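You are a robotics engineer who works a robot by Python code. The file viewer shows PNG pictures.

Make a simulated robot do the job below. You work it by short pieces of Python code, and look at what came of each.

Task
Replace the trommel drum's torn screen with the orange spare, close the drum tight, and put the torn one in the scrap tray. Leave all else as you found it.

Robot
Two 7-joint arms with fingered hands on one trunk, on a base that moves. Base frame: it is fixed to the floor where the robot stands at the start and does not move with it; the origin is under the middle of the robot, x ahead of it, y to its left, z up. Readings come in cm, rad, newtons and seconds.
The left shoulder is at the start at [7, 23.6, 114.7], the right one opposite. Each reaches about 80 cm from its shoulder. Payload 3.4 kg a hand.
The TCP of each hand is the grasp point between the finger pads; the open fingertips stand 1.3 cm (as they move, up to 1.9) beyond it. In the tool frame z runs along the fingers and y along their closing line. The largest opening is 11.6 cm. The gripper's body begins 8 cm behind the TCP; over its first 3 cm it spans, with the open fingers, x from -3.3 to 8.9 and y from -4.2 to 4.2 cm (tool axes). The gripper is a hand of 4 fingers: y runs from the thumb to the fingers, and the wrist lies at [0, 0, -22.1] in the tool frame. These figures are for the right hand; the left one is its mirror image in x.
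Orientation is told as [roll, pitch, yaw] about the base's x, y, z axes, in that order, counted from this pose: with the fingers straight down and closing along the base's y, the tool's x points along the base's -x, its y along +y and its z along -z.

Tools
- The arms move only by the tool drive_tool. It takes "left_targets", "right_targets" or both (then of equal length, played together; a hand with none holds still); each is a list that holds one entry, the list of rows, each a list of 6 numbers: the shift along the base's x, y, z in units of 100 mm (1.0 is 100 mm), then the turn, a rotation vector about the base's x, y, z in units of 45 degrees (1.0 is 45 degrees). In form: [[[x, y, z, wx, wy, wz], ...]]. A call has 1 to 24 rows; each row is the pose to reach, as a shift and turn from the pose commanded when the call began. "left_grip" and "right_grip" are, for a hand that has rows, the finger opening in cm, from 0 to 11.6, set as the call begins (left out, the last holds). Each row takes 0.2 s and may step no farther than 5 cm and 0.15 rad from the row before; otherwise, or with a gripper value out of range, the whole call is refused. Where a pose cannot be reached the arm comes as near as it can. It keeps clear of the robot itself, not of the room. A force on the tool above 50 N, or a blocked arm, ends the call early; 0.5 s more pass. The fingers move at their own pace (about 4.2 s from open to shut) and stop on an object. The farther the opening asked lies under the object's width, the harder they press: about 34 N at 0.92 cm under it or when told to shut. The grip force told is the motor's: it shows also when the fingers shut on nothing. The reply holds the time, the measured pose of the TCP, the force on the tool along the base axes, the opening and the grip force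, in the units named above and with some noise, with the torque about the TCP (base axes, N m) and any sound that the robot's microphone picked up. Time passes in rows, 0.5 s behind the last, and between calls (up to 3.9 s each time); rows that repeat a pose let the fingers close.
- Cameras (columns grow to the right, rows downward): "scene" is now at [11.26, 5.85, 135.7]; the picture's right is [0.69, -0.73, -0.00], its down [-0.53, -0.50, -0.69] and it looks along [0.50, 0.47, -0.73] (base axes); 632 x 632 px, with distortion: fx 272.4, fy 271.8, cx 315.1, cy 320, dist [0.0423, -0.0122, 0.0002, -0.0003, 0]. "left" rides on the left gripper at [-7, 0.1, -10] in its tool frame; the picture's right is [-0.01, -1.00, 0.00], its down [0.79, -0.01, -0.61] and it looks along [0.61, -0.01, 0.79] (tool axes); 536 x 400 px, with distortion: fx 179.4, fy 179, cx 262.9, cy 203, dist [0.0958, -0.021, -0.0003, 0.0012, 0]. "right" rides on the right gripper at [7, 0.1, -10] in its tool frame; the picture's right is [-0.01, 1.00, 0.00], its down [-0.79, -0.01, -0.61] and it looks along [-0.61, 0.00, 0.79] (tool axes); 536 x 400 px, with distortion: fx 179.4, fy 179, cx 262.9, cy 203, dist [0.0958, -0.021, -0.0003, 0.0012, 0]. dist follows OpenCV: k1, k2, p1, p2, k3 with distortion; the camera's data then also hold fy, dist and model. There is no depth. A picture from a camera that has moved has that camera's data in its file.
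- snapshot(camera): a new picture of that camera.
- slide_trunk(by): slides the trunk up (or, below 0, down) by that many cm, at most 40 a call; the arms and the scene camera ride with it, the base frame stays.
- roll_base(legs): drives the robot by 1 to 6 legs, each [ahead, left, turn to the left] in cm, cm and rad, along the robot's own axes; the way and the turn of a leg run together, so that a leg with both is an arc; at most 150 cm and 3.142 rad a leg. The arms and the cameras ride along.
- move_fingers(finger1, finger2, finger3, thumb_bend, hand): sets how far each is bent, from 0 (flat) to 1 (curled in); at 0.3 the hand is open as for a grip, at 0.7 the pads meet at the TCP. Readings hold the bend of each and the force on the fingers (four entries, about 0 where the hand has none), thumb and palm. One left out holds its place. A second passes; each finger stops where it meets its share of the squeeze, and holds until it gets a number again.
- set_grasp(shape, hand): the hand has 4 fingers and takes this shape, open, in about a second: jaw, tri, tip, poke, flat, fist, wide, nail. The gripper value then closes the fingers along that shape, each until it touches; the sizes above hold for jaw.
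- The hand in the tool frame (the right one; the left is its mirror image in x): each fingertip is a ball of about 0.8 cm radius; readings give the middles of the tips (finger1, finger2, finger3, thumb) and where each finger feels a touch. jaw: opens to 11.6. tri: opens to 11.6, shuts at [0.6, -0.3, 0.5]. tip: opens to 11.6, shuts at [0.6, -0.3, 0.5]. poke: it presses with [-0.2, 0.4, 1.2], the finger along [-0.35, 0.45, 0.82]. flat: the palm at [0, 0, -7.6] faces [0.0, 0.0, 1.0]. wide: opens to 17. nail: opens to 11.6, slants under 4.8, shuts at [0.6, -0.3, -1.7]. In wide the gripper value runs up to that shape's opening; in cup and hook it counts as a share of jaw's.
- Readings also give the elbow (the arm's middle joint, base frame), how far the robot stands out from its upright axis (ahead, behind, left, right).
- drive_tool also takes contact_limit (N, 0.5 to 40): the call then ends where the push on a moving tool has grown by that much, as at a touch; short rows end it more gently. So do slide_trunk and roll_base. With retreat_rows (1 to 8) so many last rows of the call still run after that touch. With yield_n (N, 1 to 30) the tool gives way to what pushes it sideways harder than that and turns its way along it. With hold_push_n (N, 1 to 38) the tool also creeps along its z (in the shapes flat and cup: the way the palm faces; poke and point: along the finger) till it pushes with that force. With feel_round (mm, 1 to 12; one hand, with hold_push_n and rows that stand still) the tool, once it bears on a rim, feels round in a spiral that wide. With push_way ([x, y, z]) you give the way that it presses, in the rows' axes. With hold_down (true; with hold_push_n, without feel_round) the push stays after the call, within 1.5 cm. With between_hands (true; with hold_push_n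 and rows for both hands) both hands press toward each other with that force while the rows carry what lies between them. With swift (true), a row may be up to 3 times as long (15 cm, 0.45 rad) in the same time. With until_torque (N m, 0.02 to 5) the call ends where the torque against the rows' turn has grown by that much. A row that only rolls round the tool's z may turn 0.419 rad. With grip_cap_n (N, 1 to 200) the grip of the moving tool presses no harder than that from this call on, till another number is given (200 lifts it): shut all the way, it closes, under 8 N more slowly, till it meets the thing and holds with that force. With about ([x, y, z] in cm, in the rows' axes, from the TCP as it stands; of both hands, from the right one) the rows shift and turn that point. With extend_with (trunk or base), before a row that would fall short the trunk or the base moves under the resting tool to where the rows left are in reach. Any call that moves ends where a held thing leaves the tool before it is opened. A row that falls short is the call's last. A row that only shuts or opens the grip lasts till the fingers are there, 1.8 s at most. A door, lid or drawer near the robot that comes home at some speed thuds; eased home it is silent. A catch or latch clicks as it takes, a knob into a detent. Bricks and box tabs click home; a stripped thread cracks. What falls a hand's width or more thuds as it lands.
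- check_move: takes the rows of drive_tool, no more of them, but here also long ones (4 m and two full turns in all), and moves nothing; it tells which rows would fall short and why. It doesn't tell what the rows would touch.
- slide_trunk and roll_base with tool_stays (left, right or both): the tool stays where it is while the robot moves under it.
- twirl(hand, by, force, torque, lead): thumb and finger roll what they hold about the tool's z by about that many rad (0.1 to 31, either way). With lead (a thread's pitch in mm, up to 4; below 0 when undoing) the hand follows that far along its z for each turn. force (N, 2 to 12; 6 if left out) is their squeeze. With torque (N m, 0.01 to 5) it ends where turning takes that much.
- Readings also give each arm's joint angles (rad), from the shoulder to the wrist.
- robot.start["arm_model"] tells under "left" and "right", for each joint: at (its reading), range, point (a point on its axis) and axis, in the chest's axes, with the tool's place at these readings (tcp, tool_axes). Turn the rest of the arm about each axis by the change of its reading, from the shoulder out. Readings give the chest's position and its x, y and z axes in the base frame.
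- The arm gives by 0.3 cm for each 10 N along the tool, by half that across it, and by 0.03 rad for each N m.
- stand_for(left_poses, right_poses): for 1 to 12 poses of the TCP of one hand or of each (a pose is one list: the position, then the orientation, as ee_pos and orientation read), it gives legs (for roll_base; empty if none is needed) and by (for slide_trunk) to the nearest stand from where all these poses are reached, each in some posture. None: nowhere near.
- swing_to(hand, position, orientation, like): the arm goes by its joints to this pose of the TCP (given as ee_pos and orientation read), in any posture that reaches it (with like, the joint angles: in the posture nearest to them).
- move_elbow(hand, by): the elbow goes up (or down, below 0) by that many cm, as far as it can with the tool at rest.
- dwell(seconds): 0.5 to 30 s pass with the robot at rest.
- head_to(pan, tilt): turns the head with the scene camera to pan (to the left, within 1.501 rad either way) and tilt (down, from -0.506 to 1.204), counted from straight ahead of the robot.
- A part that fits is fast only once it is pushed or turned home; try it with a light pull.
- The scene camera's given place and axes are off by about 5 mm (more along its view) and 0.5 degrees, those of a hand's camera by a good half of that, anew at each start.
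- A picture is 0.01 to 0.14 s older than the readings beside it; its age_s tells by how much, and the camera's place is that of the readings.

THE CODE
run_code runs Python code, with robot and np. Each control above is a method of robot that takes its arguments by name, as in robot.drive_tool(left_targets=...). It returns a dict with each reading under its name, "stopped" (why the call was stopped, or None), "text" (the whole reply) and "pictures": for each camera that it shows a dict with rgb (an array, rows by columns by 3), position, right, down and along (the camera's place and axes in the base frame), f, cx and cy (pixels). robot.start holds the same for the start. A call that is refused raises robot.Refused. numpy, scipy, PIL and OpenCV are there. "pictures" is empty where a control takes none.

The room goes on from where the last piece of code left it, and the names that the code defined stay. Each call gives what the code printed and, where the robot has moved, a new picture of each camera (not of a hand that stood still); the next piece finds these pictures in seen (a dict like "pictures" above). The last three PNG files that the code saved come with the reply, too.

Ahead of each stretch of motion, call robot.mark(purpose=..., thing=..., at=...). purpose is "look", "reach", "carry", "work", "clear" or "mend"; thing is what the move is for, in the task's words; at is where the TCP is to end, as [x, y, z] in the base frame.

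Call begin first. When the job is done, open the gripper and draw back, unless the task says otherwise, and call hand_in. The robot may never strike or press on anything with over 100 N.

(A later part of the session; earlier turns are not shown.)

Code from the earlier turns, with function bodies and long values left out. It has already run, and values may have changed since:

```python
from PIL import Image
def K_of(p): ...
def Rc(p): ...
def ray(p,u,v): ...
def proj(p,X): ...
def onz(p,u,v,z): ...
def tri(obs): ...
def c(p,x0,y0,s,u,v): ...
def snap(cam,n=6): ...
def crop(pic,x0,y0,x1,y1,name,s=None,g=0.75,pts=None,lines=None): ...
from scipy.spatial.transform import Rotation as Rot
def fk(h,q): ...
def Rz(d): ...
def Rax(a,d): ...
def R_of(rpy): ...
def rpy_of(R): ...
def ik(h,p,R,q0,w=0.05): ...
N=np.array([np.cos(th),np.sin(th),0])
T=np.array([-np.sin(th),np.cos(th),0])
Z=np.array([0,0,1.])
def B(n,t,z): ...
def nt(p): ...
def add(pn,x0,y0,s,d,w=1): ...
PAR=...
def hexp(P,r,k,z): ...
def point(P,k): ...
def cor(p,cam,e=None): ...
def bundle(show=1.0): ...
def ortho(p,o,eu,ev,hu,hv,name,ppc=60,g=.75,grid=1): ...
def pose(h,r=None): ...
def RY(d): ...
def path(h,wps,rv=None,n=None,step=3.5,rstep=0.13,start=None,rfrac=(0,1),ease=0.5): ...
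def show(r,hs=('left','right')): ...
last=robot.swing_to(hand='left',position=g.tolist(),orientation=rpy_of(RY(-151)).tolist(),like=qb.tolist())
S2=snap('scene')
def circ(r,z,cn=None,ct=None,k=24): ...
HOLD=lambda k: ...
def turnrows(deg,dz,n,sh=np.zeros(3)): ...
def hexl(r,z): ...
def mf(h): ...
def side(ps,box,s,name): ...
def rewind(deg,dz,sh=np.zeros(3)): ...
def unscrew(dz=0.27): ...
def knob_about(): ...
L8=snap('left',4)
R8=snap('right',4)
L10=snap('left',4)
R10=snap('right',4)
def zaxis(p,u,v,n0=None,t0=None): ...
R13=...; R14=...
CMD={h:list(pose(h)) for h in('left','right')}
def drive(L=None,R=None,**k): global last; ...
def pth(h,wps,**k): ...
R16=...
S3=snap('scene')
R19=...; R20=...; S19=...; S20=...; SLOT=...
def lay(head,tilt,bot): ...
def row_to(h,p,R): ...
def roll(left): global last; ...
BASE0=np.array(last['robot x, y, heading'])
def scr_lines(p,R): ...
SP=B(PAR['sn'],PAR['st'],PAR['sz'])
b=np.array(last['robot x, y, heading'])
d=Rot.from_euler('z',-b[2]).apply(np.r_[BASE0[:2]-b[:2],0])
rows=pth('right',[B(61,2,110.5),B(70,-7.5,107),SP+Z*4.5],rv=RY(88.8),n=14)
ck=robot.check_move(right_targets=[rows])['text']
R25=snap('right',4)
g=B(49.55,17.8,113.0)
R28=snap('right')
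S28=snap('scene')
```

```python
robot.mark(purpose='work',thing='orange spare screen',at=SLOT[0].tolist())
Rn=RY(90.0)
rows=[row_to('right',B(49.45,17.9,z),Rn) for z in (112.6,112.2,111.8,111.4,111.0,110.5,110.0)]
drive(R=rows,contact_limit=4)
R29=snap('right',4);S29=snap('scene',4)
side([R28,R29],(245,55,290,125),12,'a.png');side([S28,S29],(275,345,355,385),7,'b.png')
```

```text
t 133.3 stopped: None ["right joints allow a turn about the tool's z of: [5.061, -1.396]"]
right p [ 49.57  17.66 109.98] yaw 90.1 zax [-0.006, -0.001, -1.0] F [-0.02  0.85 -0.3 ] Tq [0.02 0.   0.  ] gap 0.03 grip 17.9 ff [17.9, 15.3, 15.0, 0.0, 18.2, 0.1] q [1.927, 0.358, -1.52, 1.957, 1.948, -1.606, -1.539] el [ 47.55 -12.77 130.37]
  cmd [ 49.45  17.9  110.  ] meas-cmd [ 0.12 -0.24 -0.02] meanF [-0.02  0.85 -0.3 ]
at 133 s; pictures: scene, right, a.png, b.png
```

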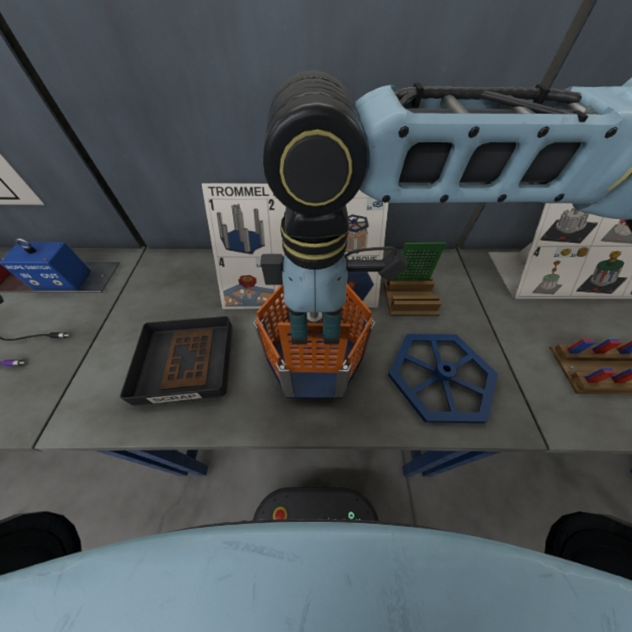

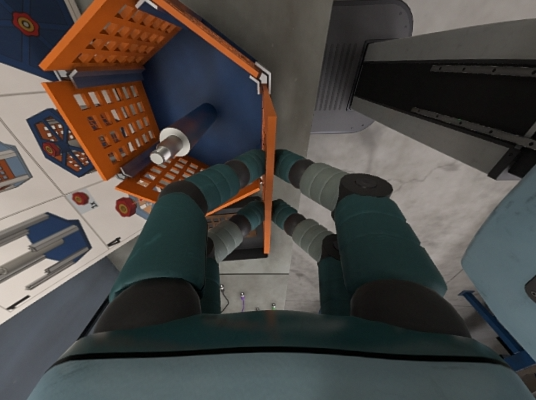

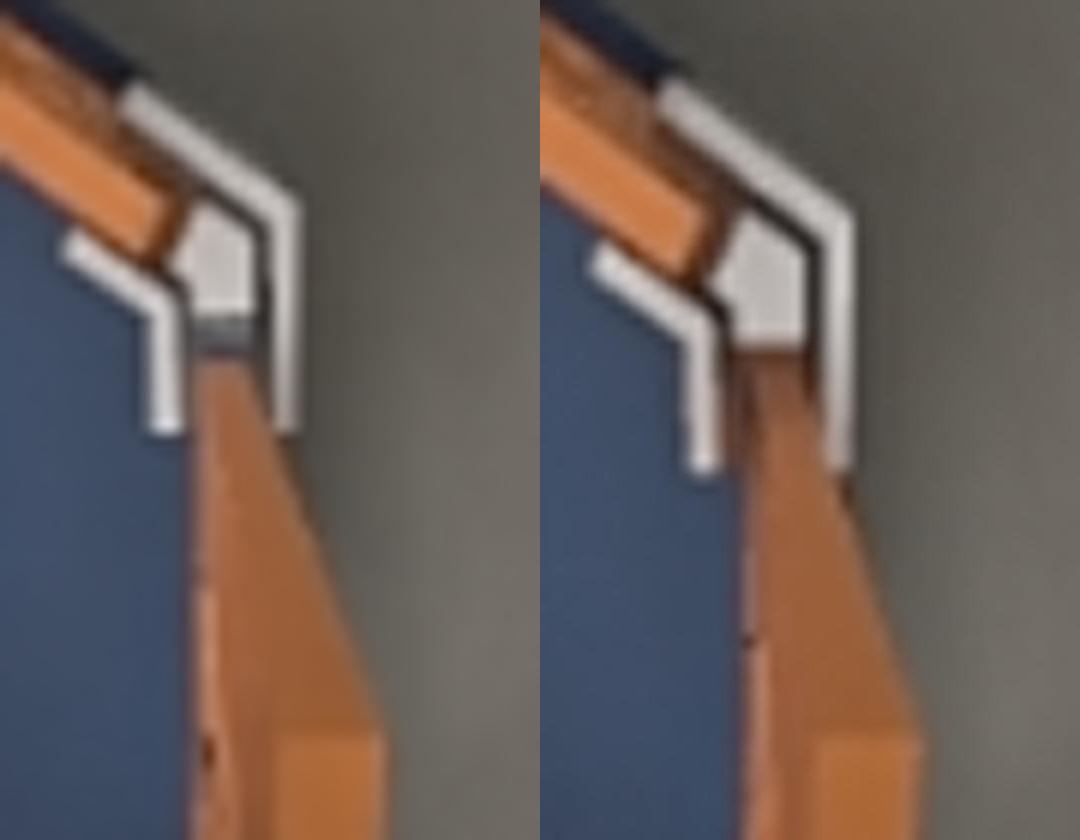

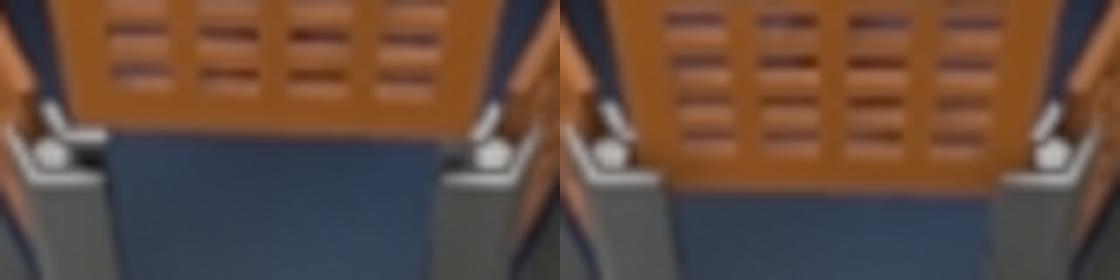

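```python
zs=list(np.linspace(109,100,10))+[99.6,99.3,99.05,98.85,98.65,98.45]
rows=[row_to('right',B(49.5,17.93,z),Rn) for z in zs]
drive(R=rows,contact_limit=7)
R30=snap('right',4);S30=snap('scene',4)
side([R30,R19],(220,40,320,270),4,'a.png');side([S30,S19],(270,320,360,405),6,'b.png')
```

```text
t 139.2 stopped: stopped in row 16 (right hand): the force on the tool changed by as much as was asked; the commanded pose now lies on the row's line, as far along as the tool got ["right joints allow a turn about the tool's z of: [5.061, -1.396]", "stopped in row 16 (right hand): the force on the tool changed by as much as was asked; the commanded pose now lies on the row's line, as far along as the tool got"]
right p [49.55 17.69 98.97] yaw 90.1 zax [-0.006, -0.001, -1.0] F [ 0.98  0.09 -0.7 ] Tq [-0.01 -0.02  0.02] gap 0.04 grip 17.9 ff [18.4, 15.1, 14.3, 0.0, 19.6, 0.1] q [1.775, 0.346, -1.724, 2.032, 1.71, -1.412, -1.494] el [ 49.1  -12.56 126.  ]
  cmd reset
at 139 s; pictures: scene, right, a.png, b.png
```

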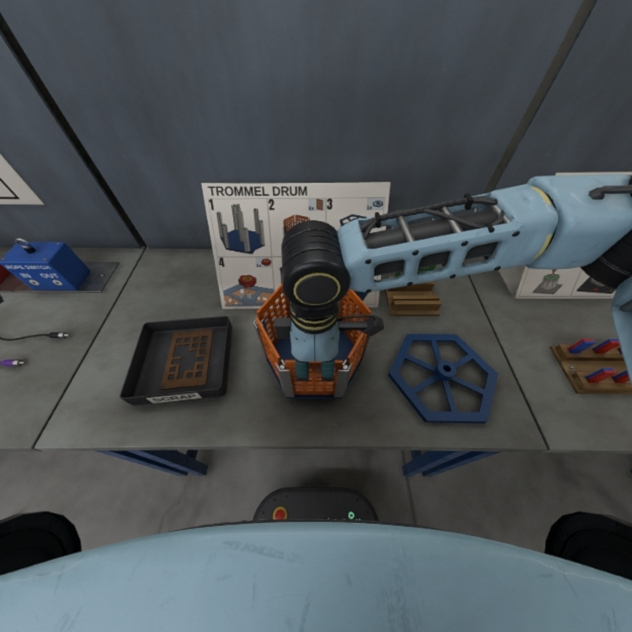

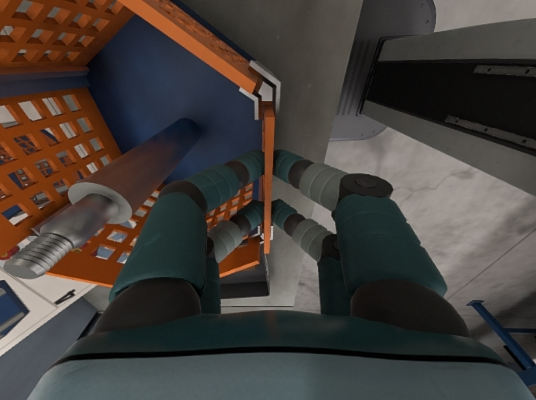

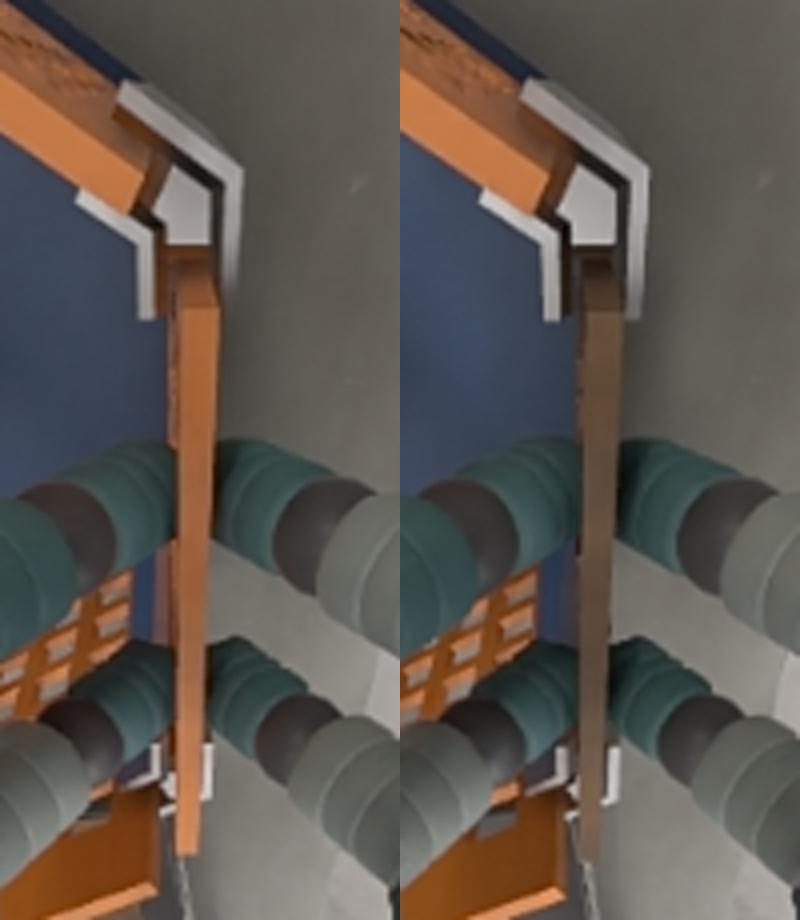

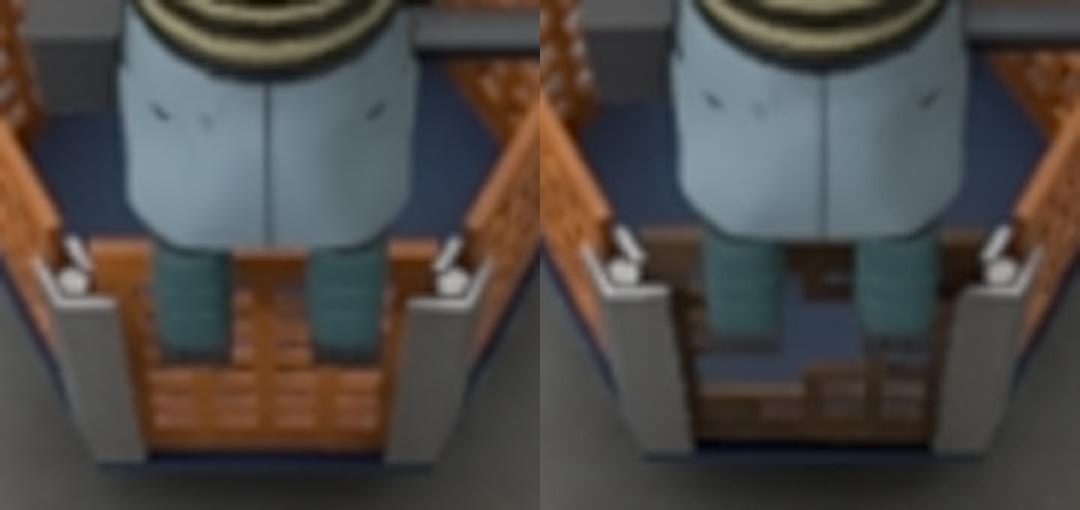

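```python
p=CMD['right'][0]
robot.mark(purpose='clear',thing='orange spare screen',at=(p+Z*5).tolist())
drive(R=HOLD(1),right_grip=1.5)
g=B(55.0,-10.97,84.88)
robot.mark(purpose='reach',thing='drum lid',at=g.tolist())
drive(R=pth('right',[p+Z*3.5,B(50,13,105),B(52,0,104),B(54.5,-9.5,97),g+Z*5,g],rv=RY(89.25),n=20,ease=0.9),right_grip=4.0)
R31=snap('right',4);S31=snap('scene')
side([R31,R16],(190,110,350,280),3,'a.png');side([S31,S3],(250,270,380,405),4,'b.png')
```

```text
t 140.6 stopped: None ["right joints allow a turn about the tool's z of: [5.061, -1.396]"]
right p [49.55 17.7  98.92] yaw 90.1 zax [-0.006, -0.001, -1.0] F [ 0.09 -0.03 -0.2 ] Tq [-0.   -0.03 -0.01] gap 1.51 grip 0.0 ff [0.0, 0.0, 0.1, 0.0, 0.1, 0.0] q [1.773, 0.346, -1.724, 2.032, 1.709, -1.412, -1.492] el [ 49.1  -12.56 126.  ]
  cmd [49.55 17.69 98.97] meas-cmd [ 0.    0.01 -0.05] meanF [ 0.28 -0.26  0.23]
t 145.3 stopped: None ["right joints allow a turn about the tool's z of: [5.236, -0.698]"]
right p [ 54.7  -11.    84.83] yaw 89.3 zax [0.002, -0.0, -1.0] F [-0.03  0.22 -0.4 ] Tq [ 0.02  0.02 -0.02] gap 3.95 grip 0.1 ff [0.0, 0.1, 0.0, 0.0, 0.1, 0.1] q [1.487, 1.222, -1.932, 2.046, 1.328, -1.194, -2.262] el [ 34.1  -30.75 118.71]
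  cmd [ 55.   -10.97  84.88] meas-cmd [-0.3  -0.03 -0.05] meanF [-0.03  0.22 -0.4 ]
at 145 s; pictures: scene, right, a.png, b.png
```

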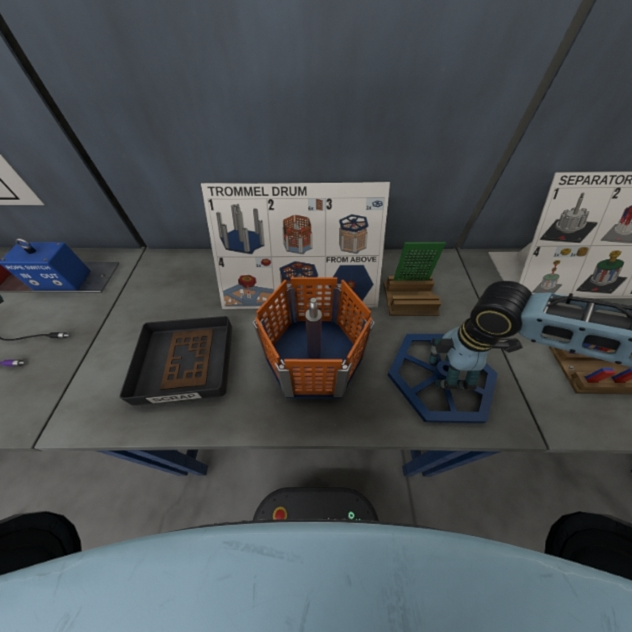

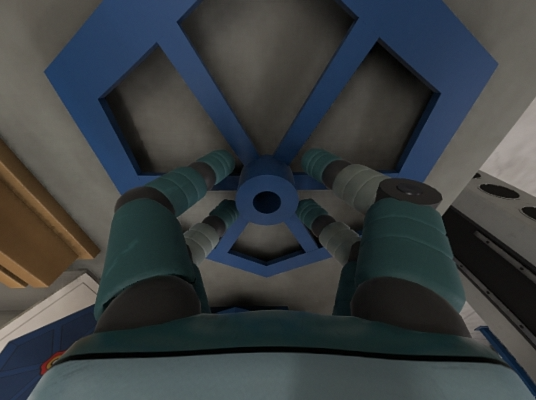

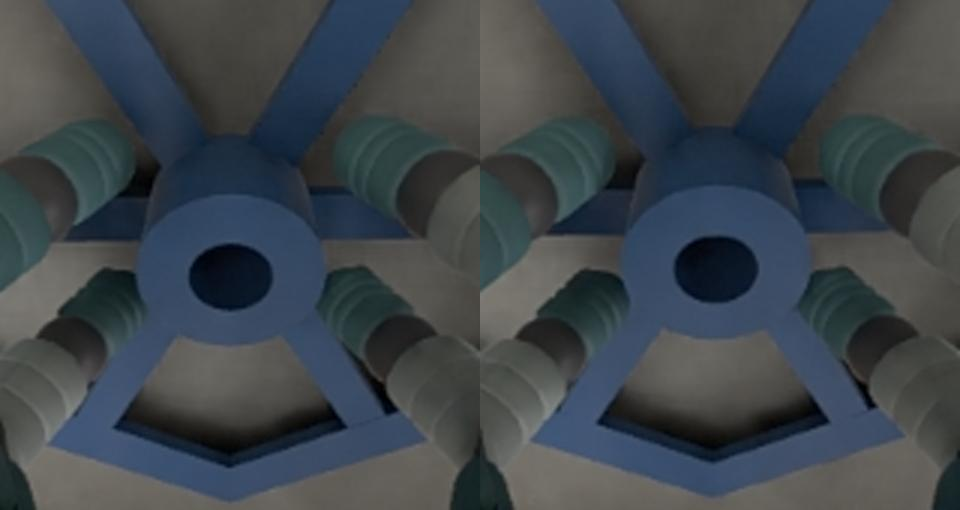

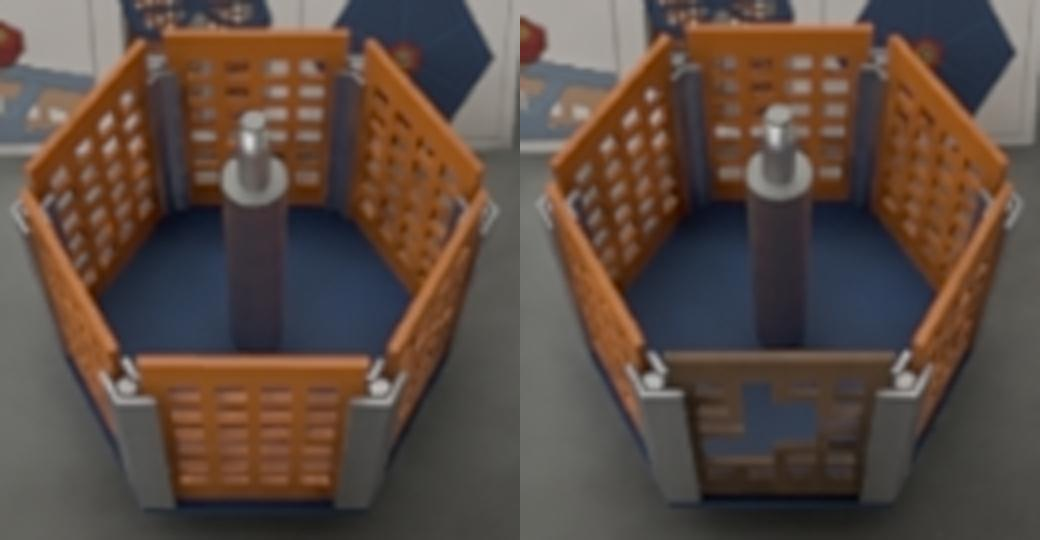

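```python
rw=[*(B(0.12,0.15,0.02)/10),0,0,0]
drive(R=[rw]*8,right_grip=0.0,grip_cap_n=18);print(last['right_fingertips'],last.get('right_touch'))
if 1.2<last['right_finger_gap']<2.2 and last['right_grasp_force']>8:
    robot.mark(purpose='carry',thing='drum lid',at=B(59.35,17.8,102.05).tolist())
    p=CMD['right'][0];g=B(59.48,17.85,107.0)
    drive(R=pth('right',[p+Z*4,B(55.2,-10.8,97),B(55.7,-9,105.5),B(57.5,3,110),B(59.2,15.5,109.7),B(59.45,17.75,108.6),g],n=22,ease=0.9))
    R32=snap('right');S32=snap('scene')
    side([R32,R14],(190,90,350,280),4,'a.png')
```

```text
t 148.4 stopped: None ["right joints allow a turn about the tool's z of: [5.236, -0.698]"]
right p [ 54.84 -10.96  84.86] yaw 89.3 zax [0.002, -0.0, -1.0] F [-0.16  0.16  0.  ] Tq [-0.02 -0.    0.02] gap 1.79 grip 12.7 ff [10.6, 11.5, 10.3, 0.0, 12.3, 0.1] q [1.487, 1.216, -1.93, 2.046, 1.33, -1.196, -2.258] el [ 34.36 -30.57 118.37]
  cmd [ 55.12 -10.82  84.9 ] meas-cmd [-0.28 -0.14 -0.04] meanF [ 0.44 -0.15  0.08]
[[1.92, 1.52, 0.35], [-1.87, 1.44, 0.38], [-1.88, -1.38, 0.44], [1.94, -1.38, 0.47]] [[1.49, 1.2, 0.4], [-1.53, 1.12, 0.42], [-1.43, -1.1, 0.36], [1.44, -1.13, 0.33]]
t 154.4 stopped: None ["right joints allow a turn about the tool's z of: [5.236, -1.222]"]
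right p [ 59.56  17.78 106.78] yaw 89.3 zax [0.002, -0.0, -1.0] F [ 0.55  1.29 -3.5 ] Tq [0.03 0.01 0.02] gap 1.69 grip 18.3 ff [16.3, 16.9, 16.2, 0.0, 17.2, 0.1] q [1.862, 0.29, -1.642, 1.623, 1.845, -1.567, -1.815] el [ 48.63 -10.9  128.46]
  cmd [ 59.48  17.85 107.  ] meas-cmd [ 0.08 -0.07 -0.22] meanF [ 0.55  1.29 -3.5 ]
at 154 s; pictures: scene, right, a.png
```

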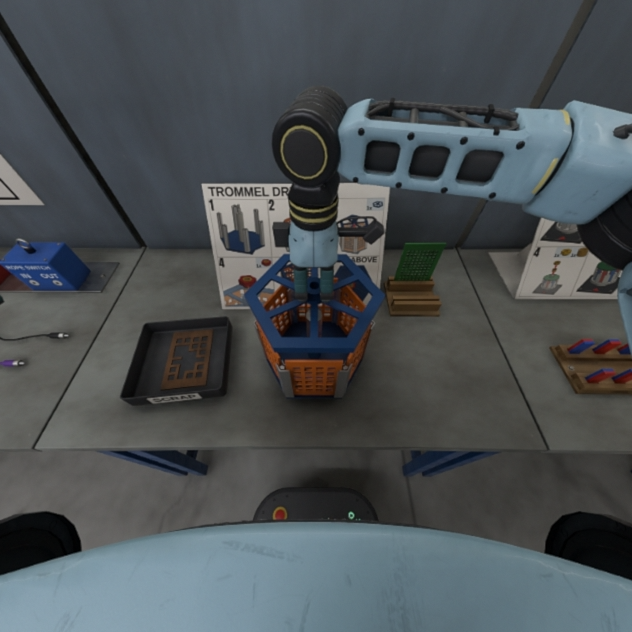

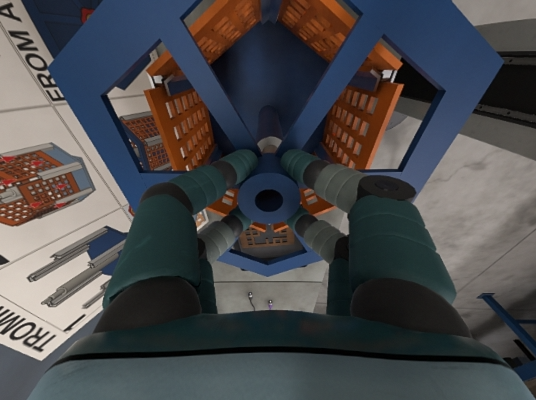

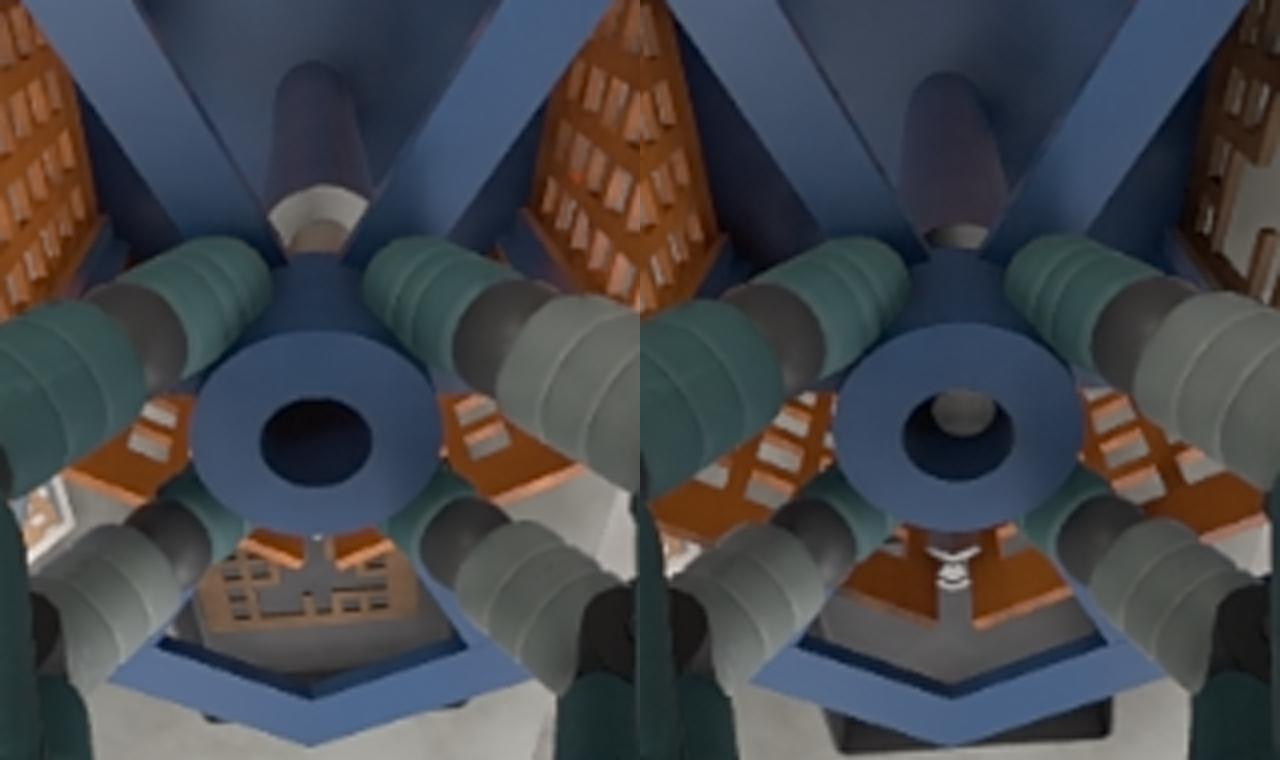

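```python
def drumlines():
    return [(point(PAR,('scr',k,1)),point(PAR,('scr',k,-1))) for k in range(6)]+circ(1.5,99.4,PAR['cn'],PAR['ct'])
for pic,nm,zt_ in((R32,'a.png',106.78),(R14,'b.png',104.27)):
    crop(cor(pic,'right'),40,0,510,290,nm,3,lines=drumlines()+hexl(PAR['rl'],zt_-1.65)+circ(1.9,zt_+0.6,PAR['cn'],PAR['ct']))
```

```text
at 154 s; pictures: a.png, b.png
```

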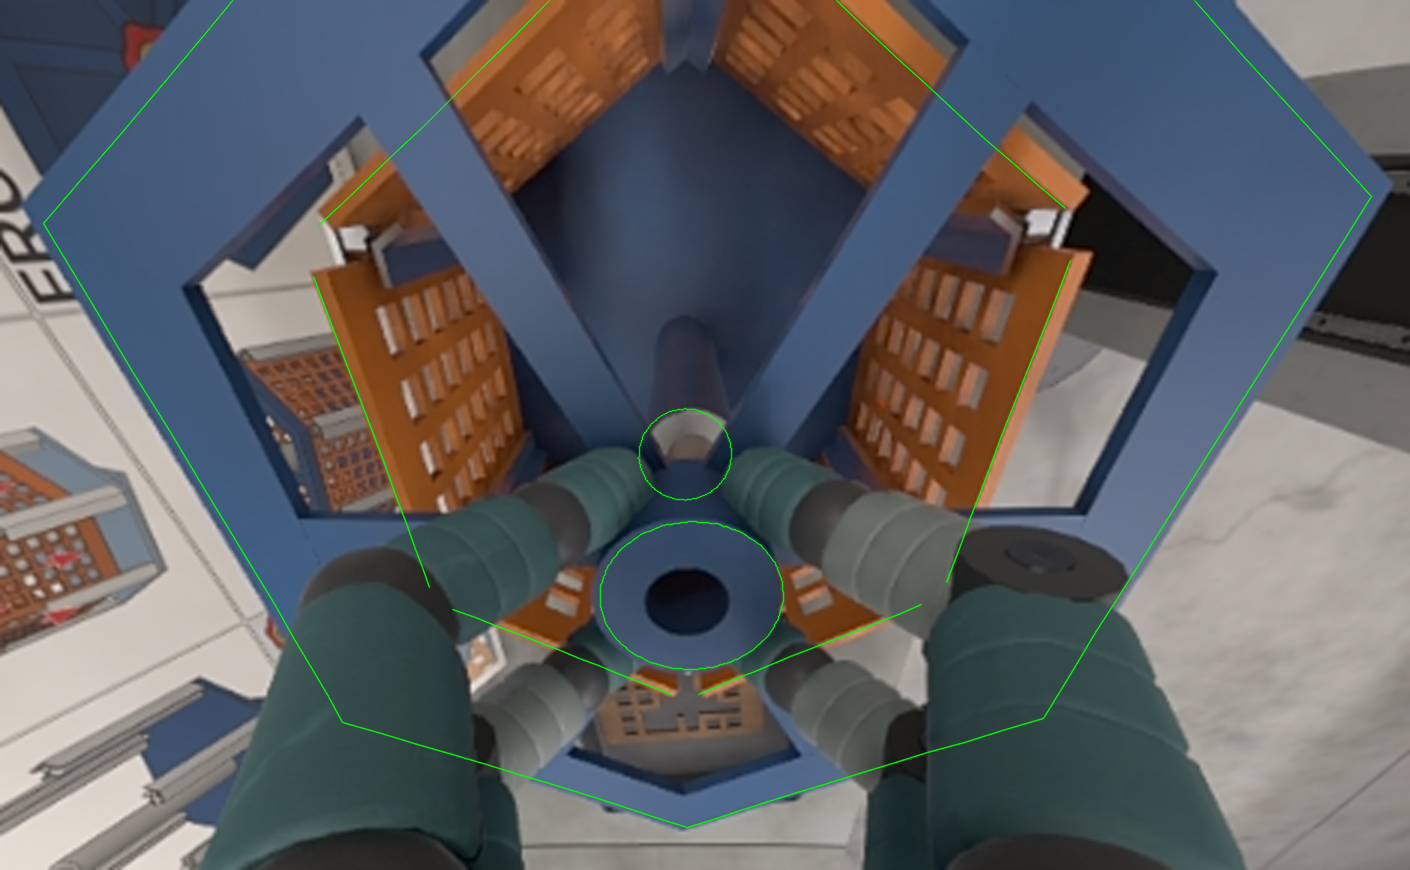

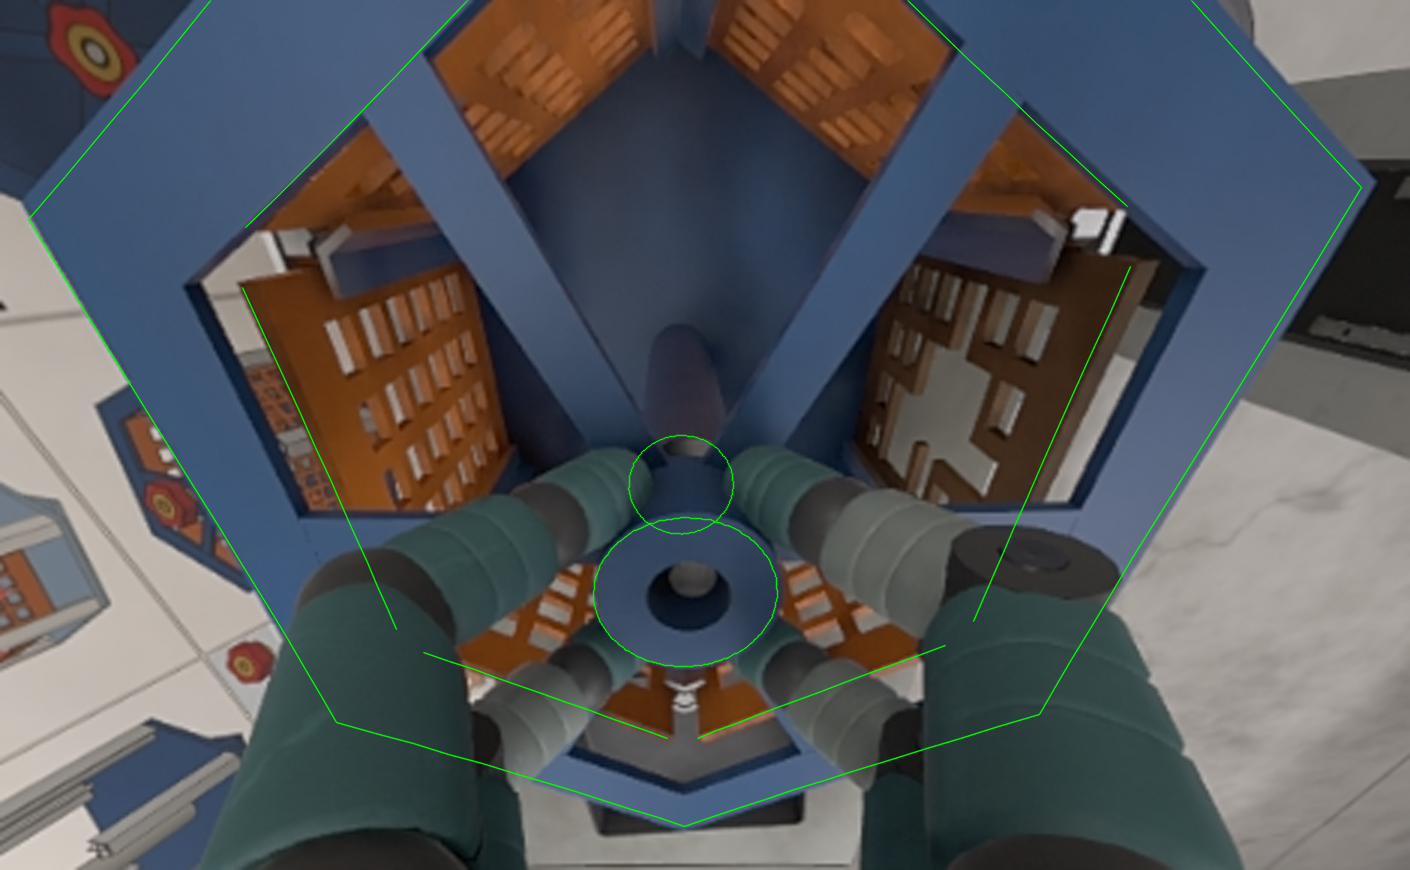

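```python
Rl=CMD['right'][1]
zs=[106.75,106.45,106.1,105.7,105.2,104.7,104.2,103.7,103.3,102.9,102.6,102.3,102.05,101.85,101.65]
drive(R=[row_to('right',B(59.23,17.85,z),Rl) for z in zs],contact_limit=7)
R33=snap('right');S33=snap('scene')
side([R33,R13],(90,0,450,280),2,'a.png');side([S33,S2],(245,265,385,405),4,'b.png')
```

```text
t 158.0 stopped: None ["right joints allow a turn about the tool's z of: [5.236, -1.222]"]
right p [ 59.19  17.76 101.73] yaw 89.3 zax [0.003, -0.002, -1.0] F [-0.13  2.69  1.1 ] Tq [-0.04 -0.04 -0.01] gap 1.69 grip 18.0 ff [16.4, 16.8, 17.4, 0.0, 17.8, 0.1] q [1.777, 0.298, -1.695, 1.672, 1.756, -1.489, -1.785] el [ 49.37 -11.09 125.8 ]
  cmd [ 59.23  17.85 101.65] meas-cmd [-0.04 -0.09  0.08] meanF [-0.13  2.69  1.1 ]
at 158 s; pictures: scene, right, a.png, b.png
```

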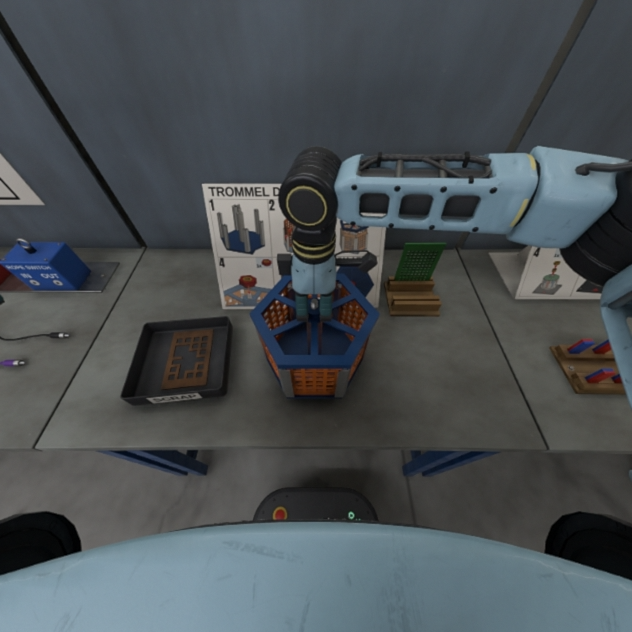

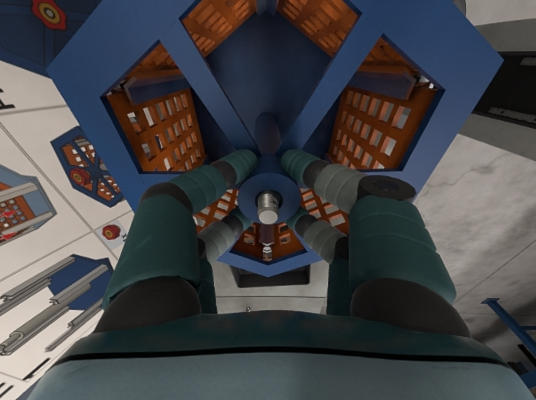

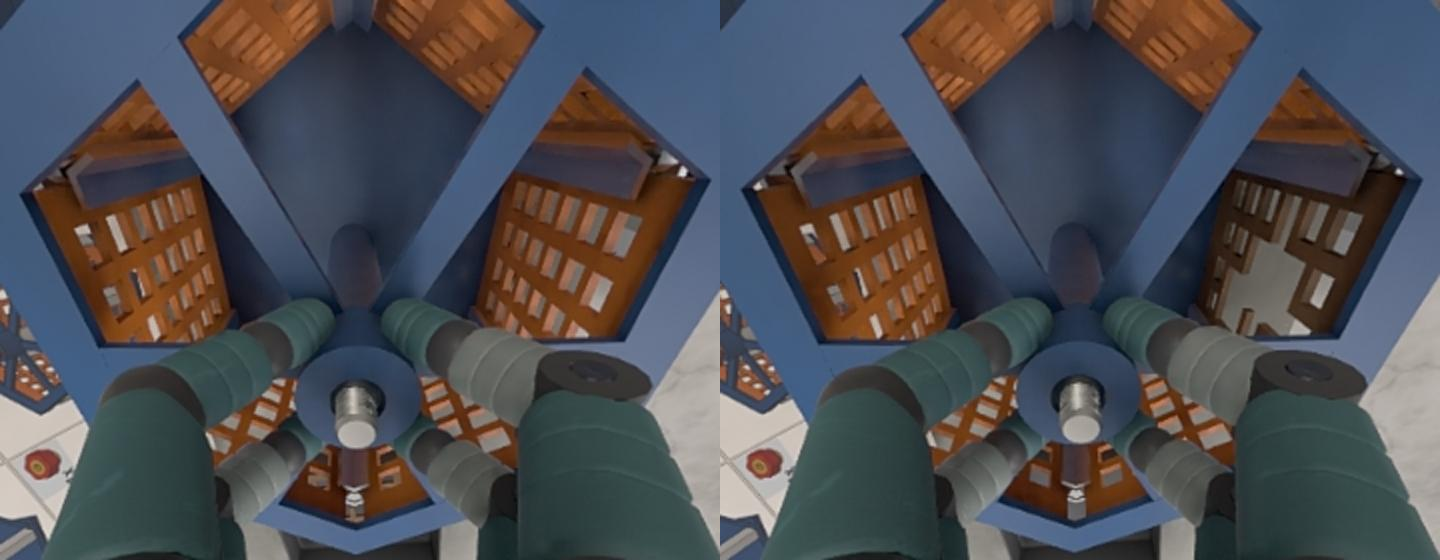

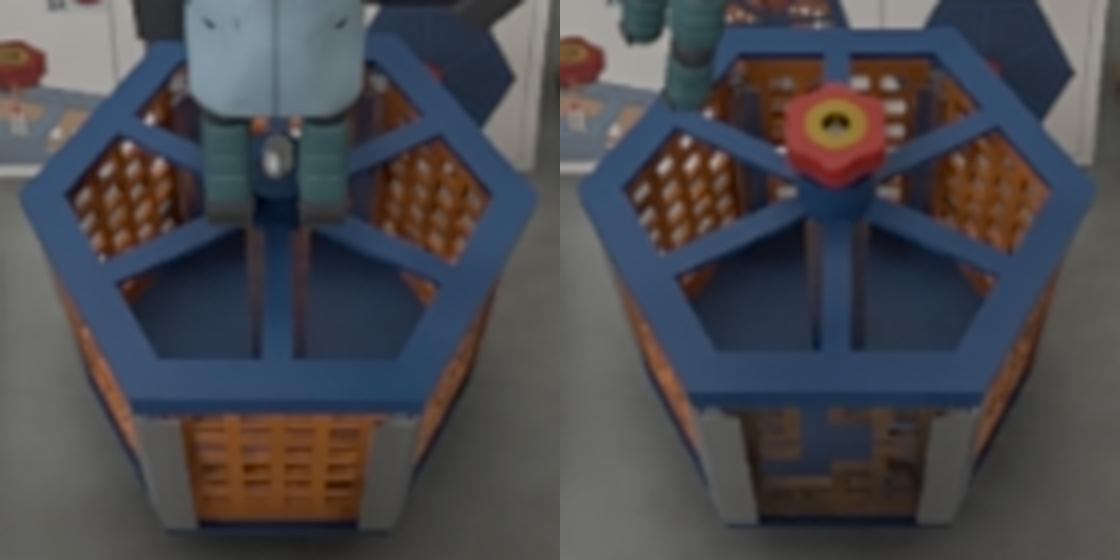

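```python
gR=B(56.9,-5.4,112)
robot.mark(purpose='clear',thing='drum lid',at=gR.tolist())
drive(R=HOLD(1),right_grip=3.6)
gL=B(59.27,17.85,107.6)
robot.mark(purpose='carry',thing='drum knob',at=gL.tolist())
CMD['left']=list(pose('left'));p=CMD['right'][0]
Rr=pth('right',[p+Z*4,B(59,14,108.5),gR],n=12,ease=.9);Rr=Rr+[Rr[-1]]*11
Lr=HOLD(5)+pth('left',[B(58,32,112.5),B(59.2,20.5,110.5),gL],rv=RY(149),n=18,ease=.9)
ck=robot.check_move(left_targets=[Lr],right_targets=[Rr])['text'];print(ck)
if 'every row' in ck:
    drive(L=Lr,R=Rr,right_grip=7.0)
    L34=snap('left');R34=snap('right')
    side([L34,L10],(120,0,410,260),2,'a.png');side([R34,R10],(225,240,290,305),8,'b.png');side([L34,L10],(227,105,307,225),7,'c.png')
```

```text
t 160.3 stopped: None ["right joints allow a turn about the tool's z of: [5.236, -1.222]"]
right p [ 59.22  17.76 101.7 ] yaw 89.3 zax [0.002, -0.002, -1.0] F [-0.38  0.13 -1.3 ] Tq [ 0.03 -0.02  0.03] gap 3.76 grip 0.1 ff [0.0, 0.1, 0.1, 0.0, 0.0, 0.1] q [1.775, 0.297, -1.693, 1.669, 1.756, -1.489, -1.785] el [ 49.37 -11.09 125.8 ]
  cmd [ 59.23  17.85 101.65] meas-cmd [-0.01 -0.09  0.05] meanF [ 0.06 -0.04  0.05]
every row is in reach
left fingertips at the last pose, as now bent (base frame): [[48.1, 34.7, 107.3], [51.9, 34.0, 107.4], [52.6, 37.4, 107.5], [48.9, 38.2, 107.4]]
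right fingertips at the last pose, as now bent (base frame): [[53.7, 10.8, 111.4], [52.4, 14.4, 111.5], [57.4, 16.0, 111.6], [58.6, 12.5, 111.6]]
t 166.5 stopped: None ["left joints allow a turn about the tool's z of: [5.236, -0.698]", "right joints allow a turn about the tool's z of: [5.236, -0.873]"]
left p [ 59.29  17.88 107.81] yaw 149.3 zax [0.006, 0.001, -1.0] F [-0.53  0.29 -0.8 ] Tq [0.   0.01 0.04] gap 2.46 grip 17.4 ff [17.4, 16.8, 17.8, 0.0, 17.5, 0.1] q [1.943, 0.3, -1.702, 1.637, -1.227, 1.529, 2.347] el [ 48.49  46.65 130.26]
right p [ 57.03  -5.7  111.95] yaw 89.3 zax [0.002, -0.0, -1.0] F [-0.47  0.48 -1.1 ] Tq [-0.01 -0.03  0.01] gap 7.04 grip 0.0 ff [0.0, 0.1, 0.0, 0.0, 0.0, 0.0] q [1.929, 1.049, -1.548, 1.99, 1.871, -1.796, -2.161] el [ 37.62 -28.23 126.55]
  cmd [ 59.27  17.85 107.6 ] meas-cmd [0.02 0.03 0.21] meanF [-0.53  0.29 -0.8 ]
  cmd [ 56.9  -5.4 112. ] meas-cmd [ 0.13 -0.3  -0.05] meanF [-0.47  0.48 -1.1 ]
at 166 s; pictures: scene, right, left, a.png, b.png, c.png
```

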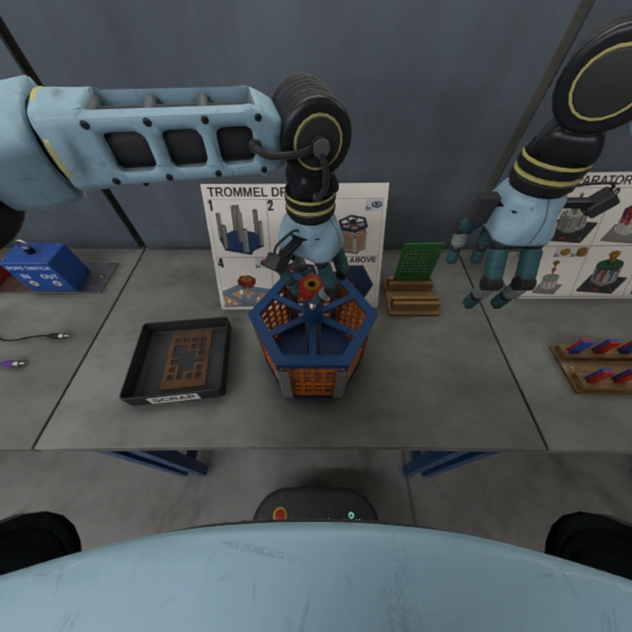

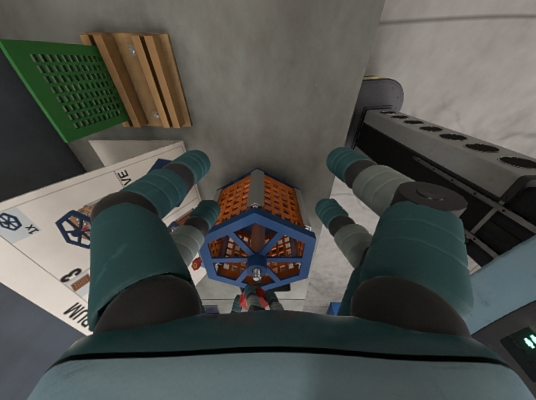

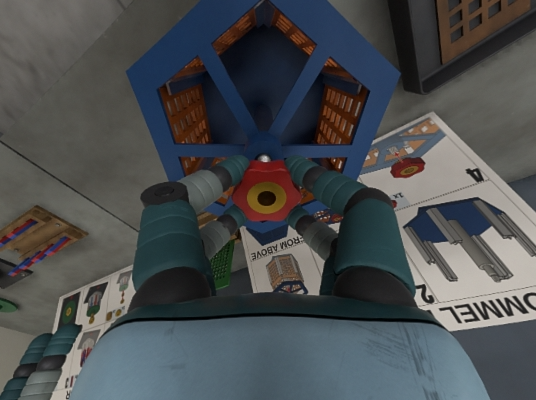

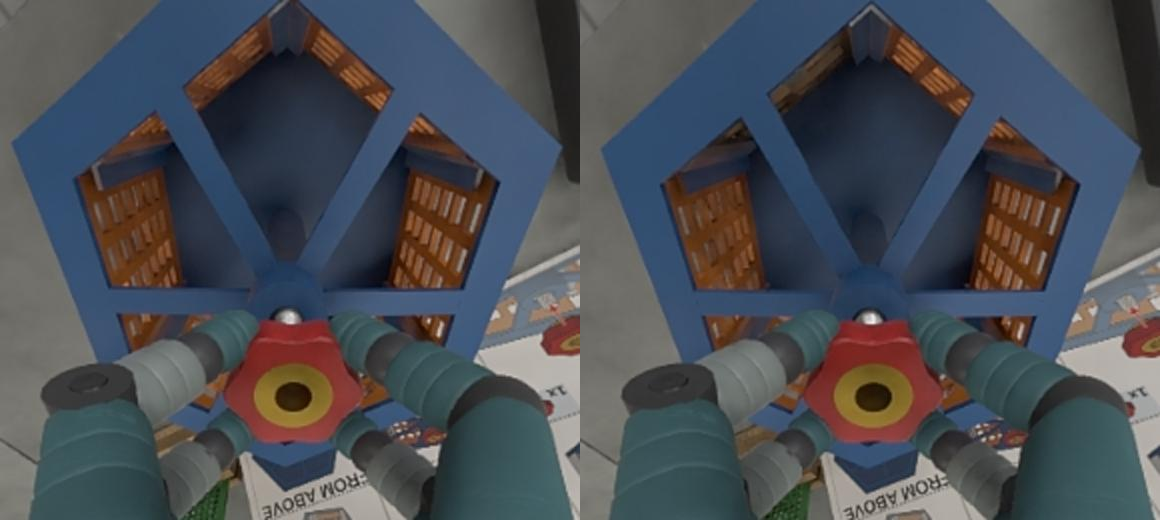

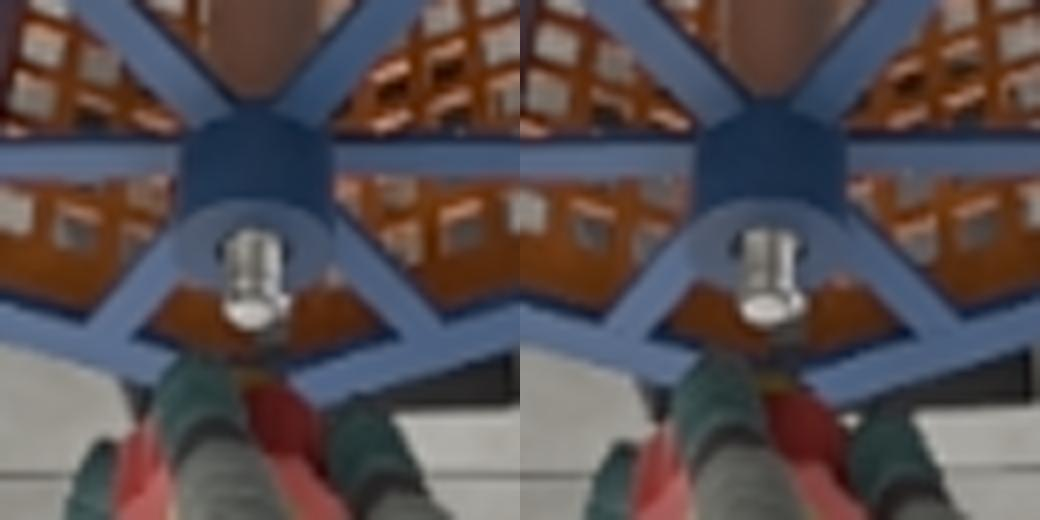

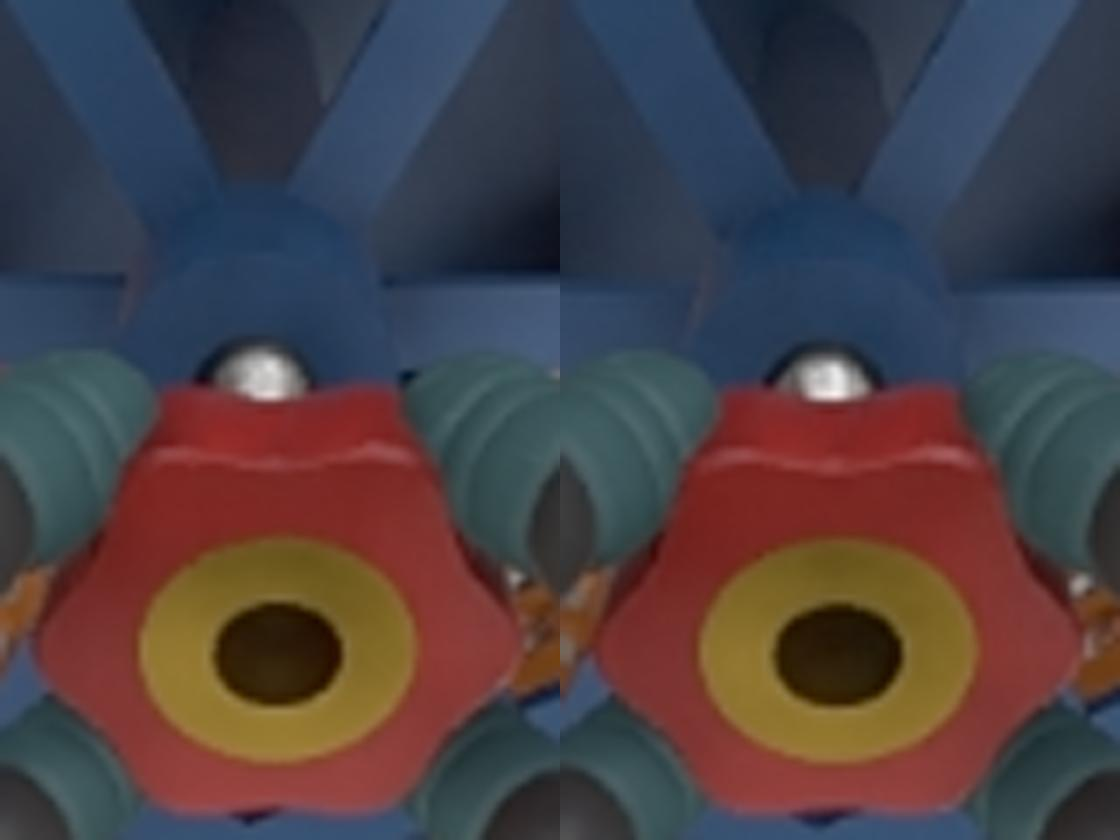

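```python
Rk=Rax(T,0.3)@CMD['left'][1]
zs=[107.25,106.9,106.55,106.2,105.9,105.6,105.35,105.15,104.95,104.8]
drive(L=[row_to('left',B(59.16,17.85,z),Rk) for z in zs],contact_limit=4,grip_cap_n=25)
L35=snap('left',4);R35=snap('right',4)
side([R35,R8],(225,240,290,305),8,'b.png');side([L35,L8],(227,125,307,225),7,'c.png')
```

```text
t 169.2 stopped: stopped in row 10 (left hand): the force on the tool changed by as much as was asked; the commanded pose now lies on the row's line, as far along as the tool got ["left joints allow a turn about the tool's z of: [5.236, -0.698]", "stopped in row 10 (left hand): the force on the tool changed by as much as was asked; the commanded pose now lies on the row's line, as far along as the tool got"]
left p [ 59.18  17.86 105.23] yaw 148.5 zax [-0.006, 0.002, -1.0] F [-0.01  1.8  -1.3 ] Tq [ 0.02 -0.01 -0.04] gap 2.46 grip 22.6 ff [21.2, 20.0, 21.6, 0.0, 20.0, 0.0] q [1.901, 0.297, -1.731, 1.653, -1.26, 1.491, 2.349] el [ 48.88  46.31 129.  ]
  cmd reset
at 169 s; pictures: scene, left, b.png, c.png
```

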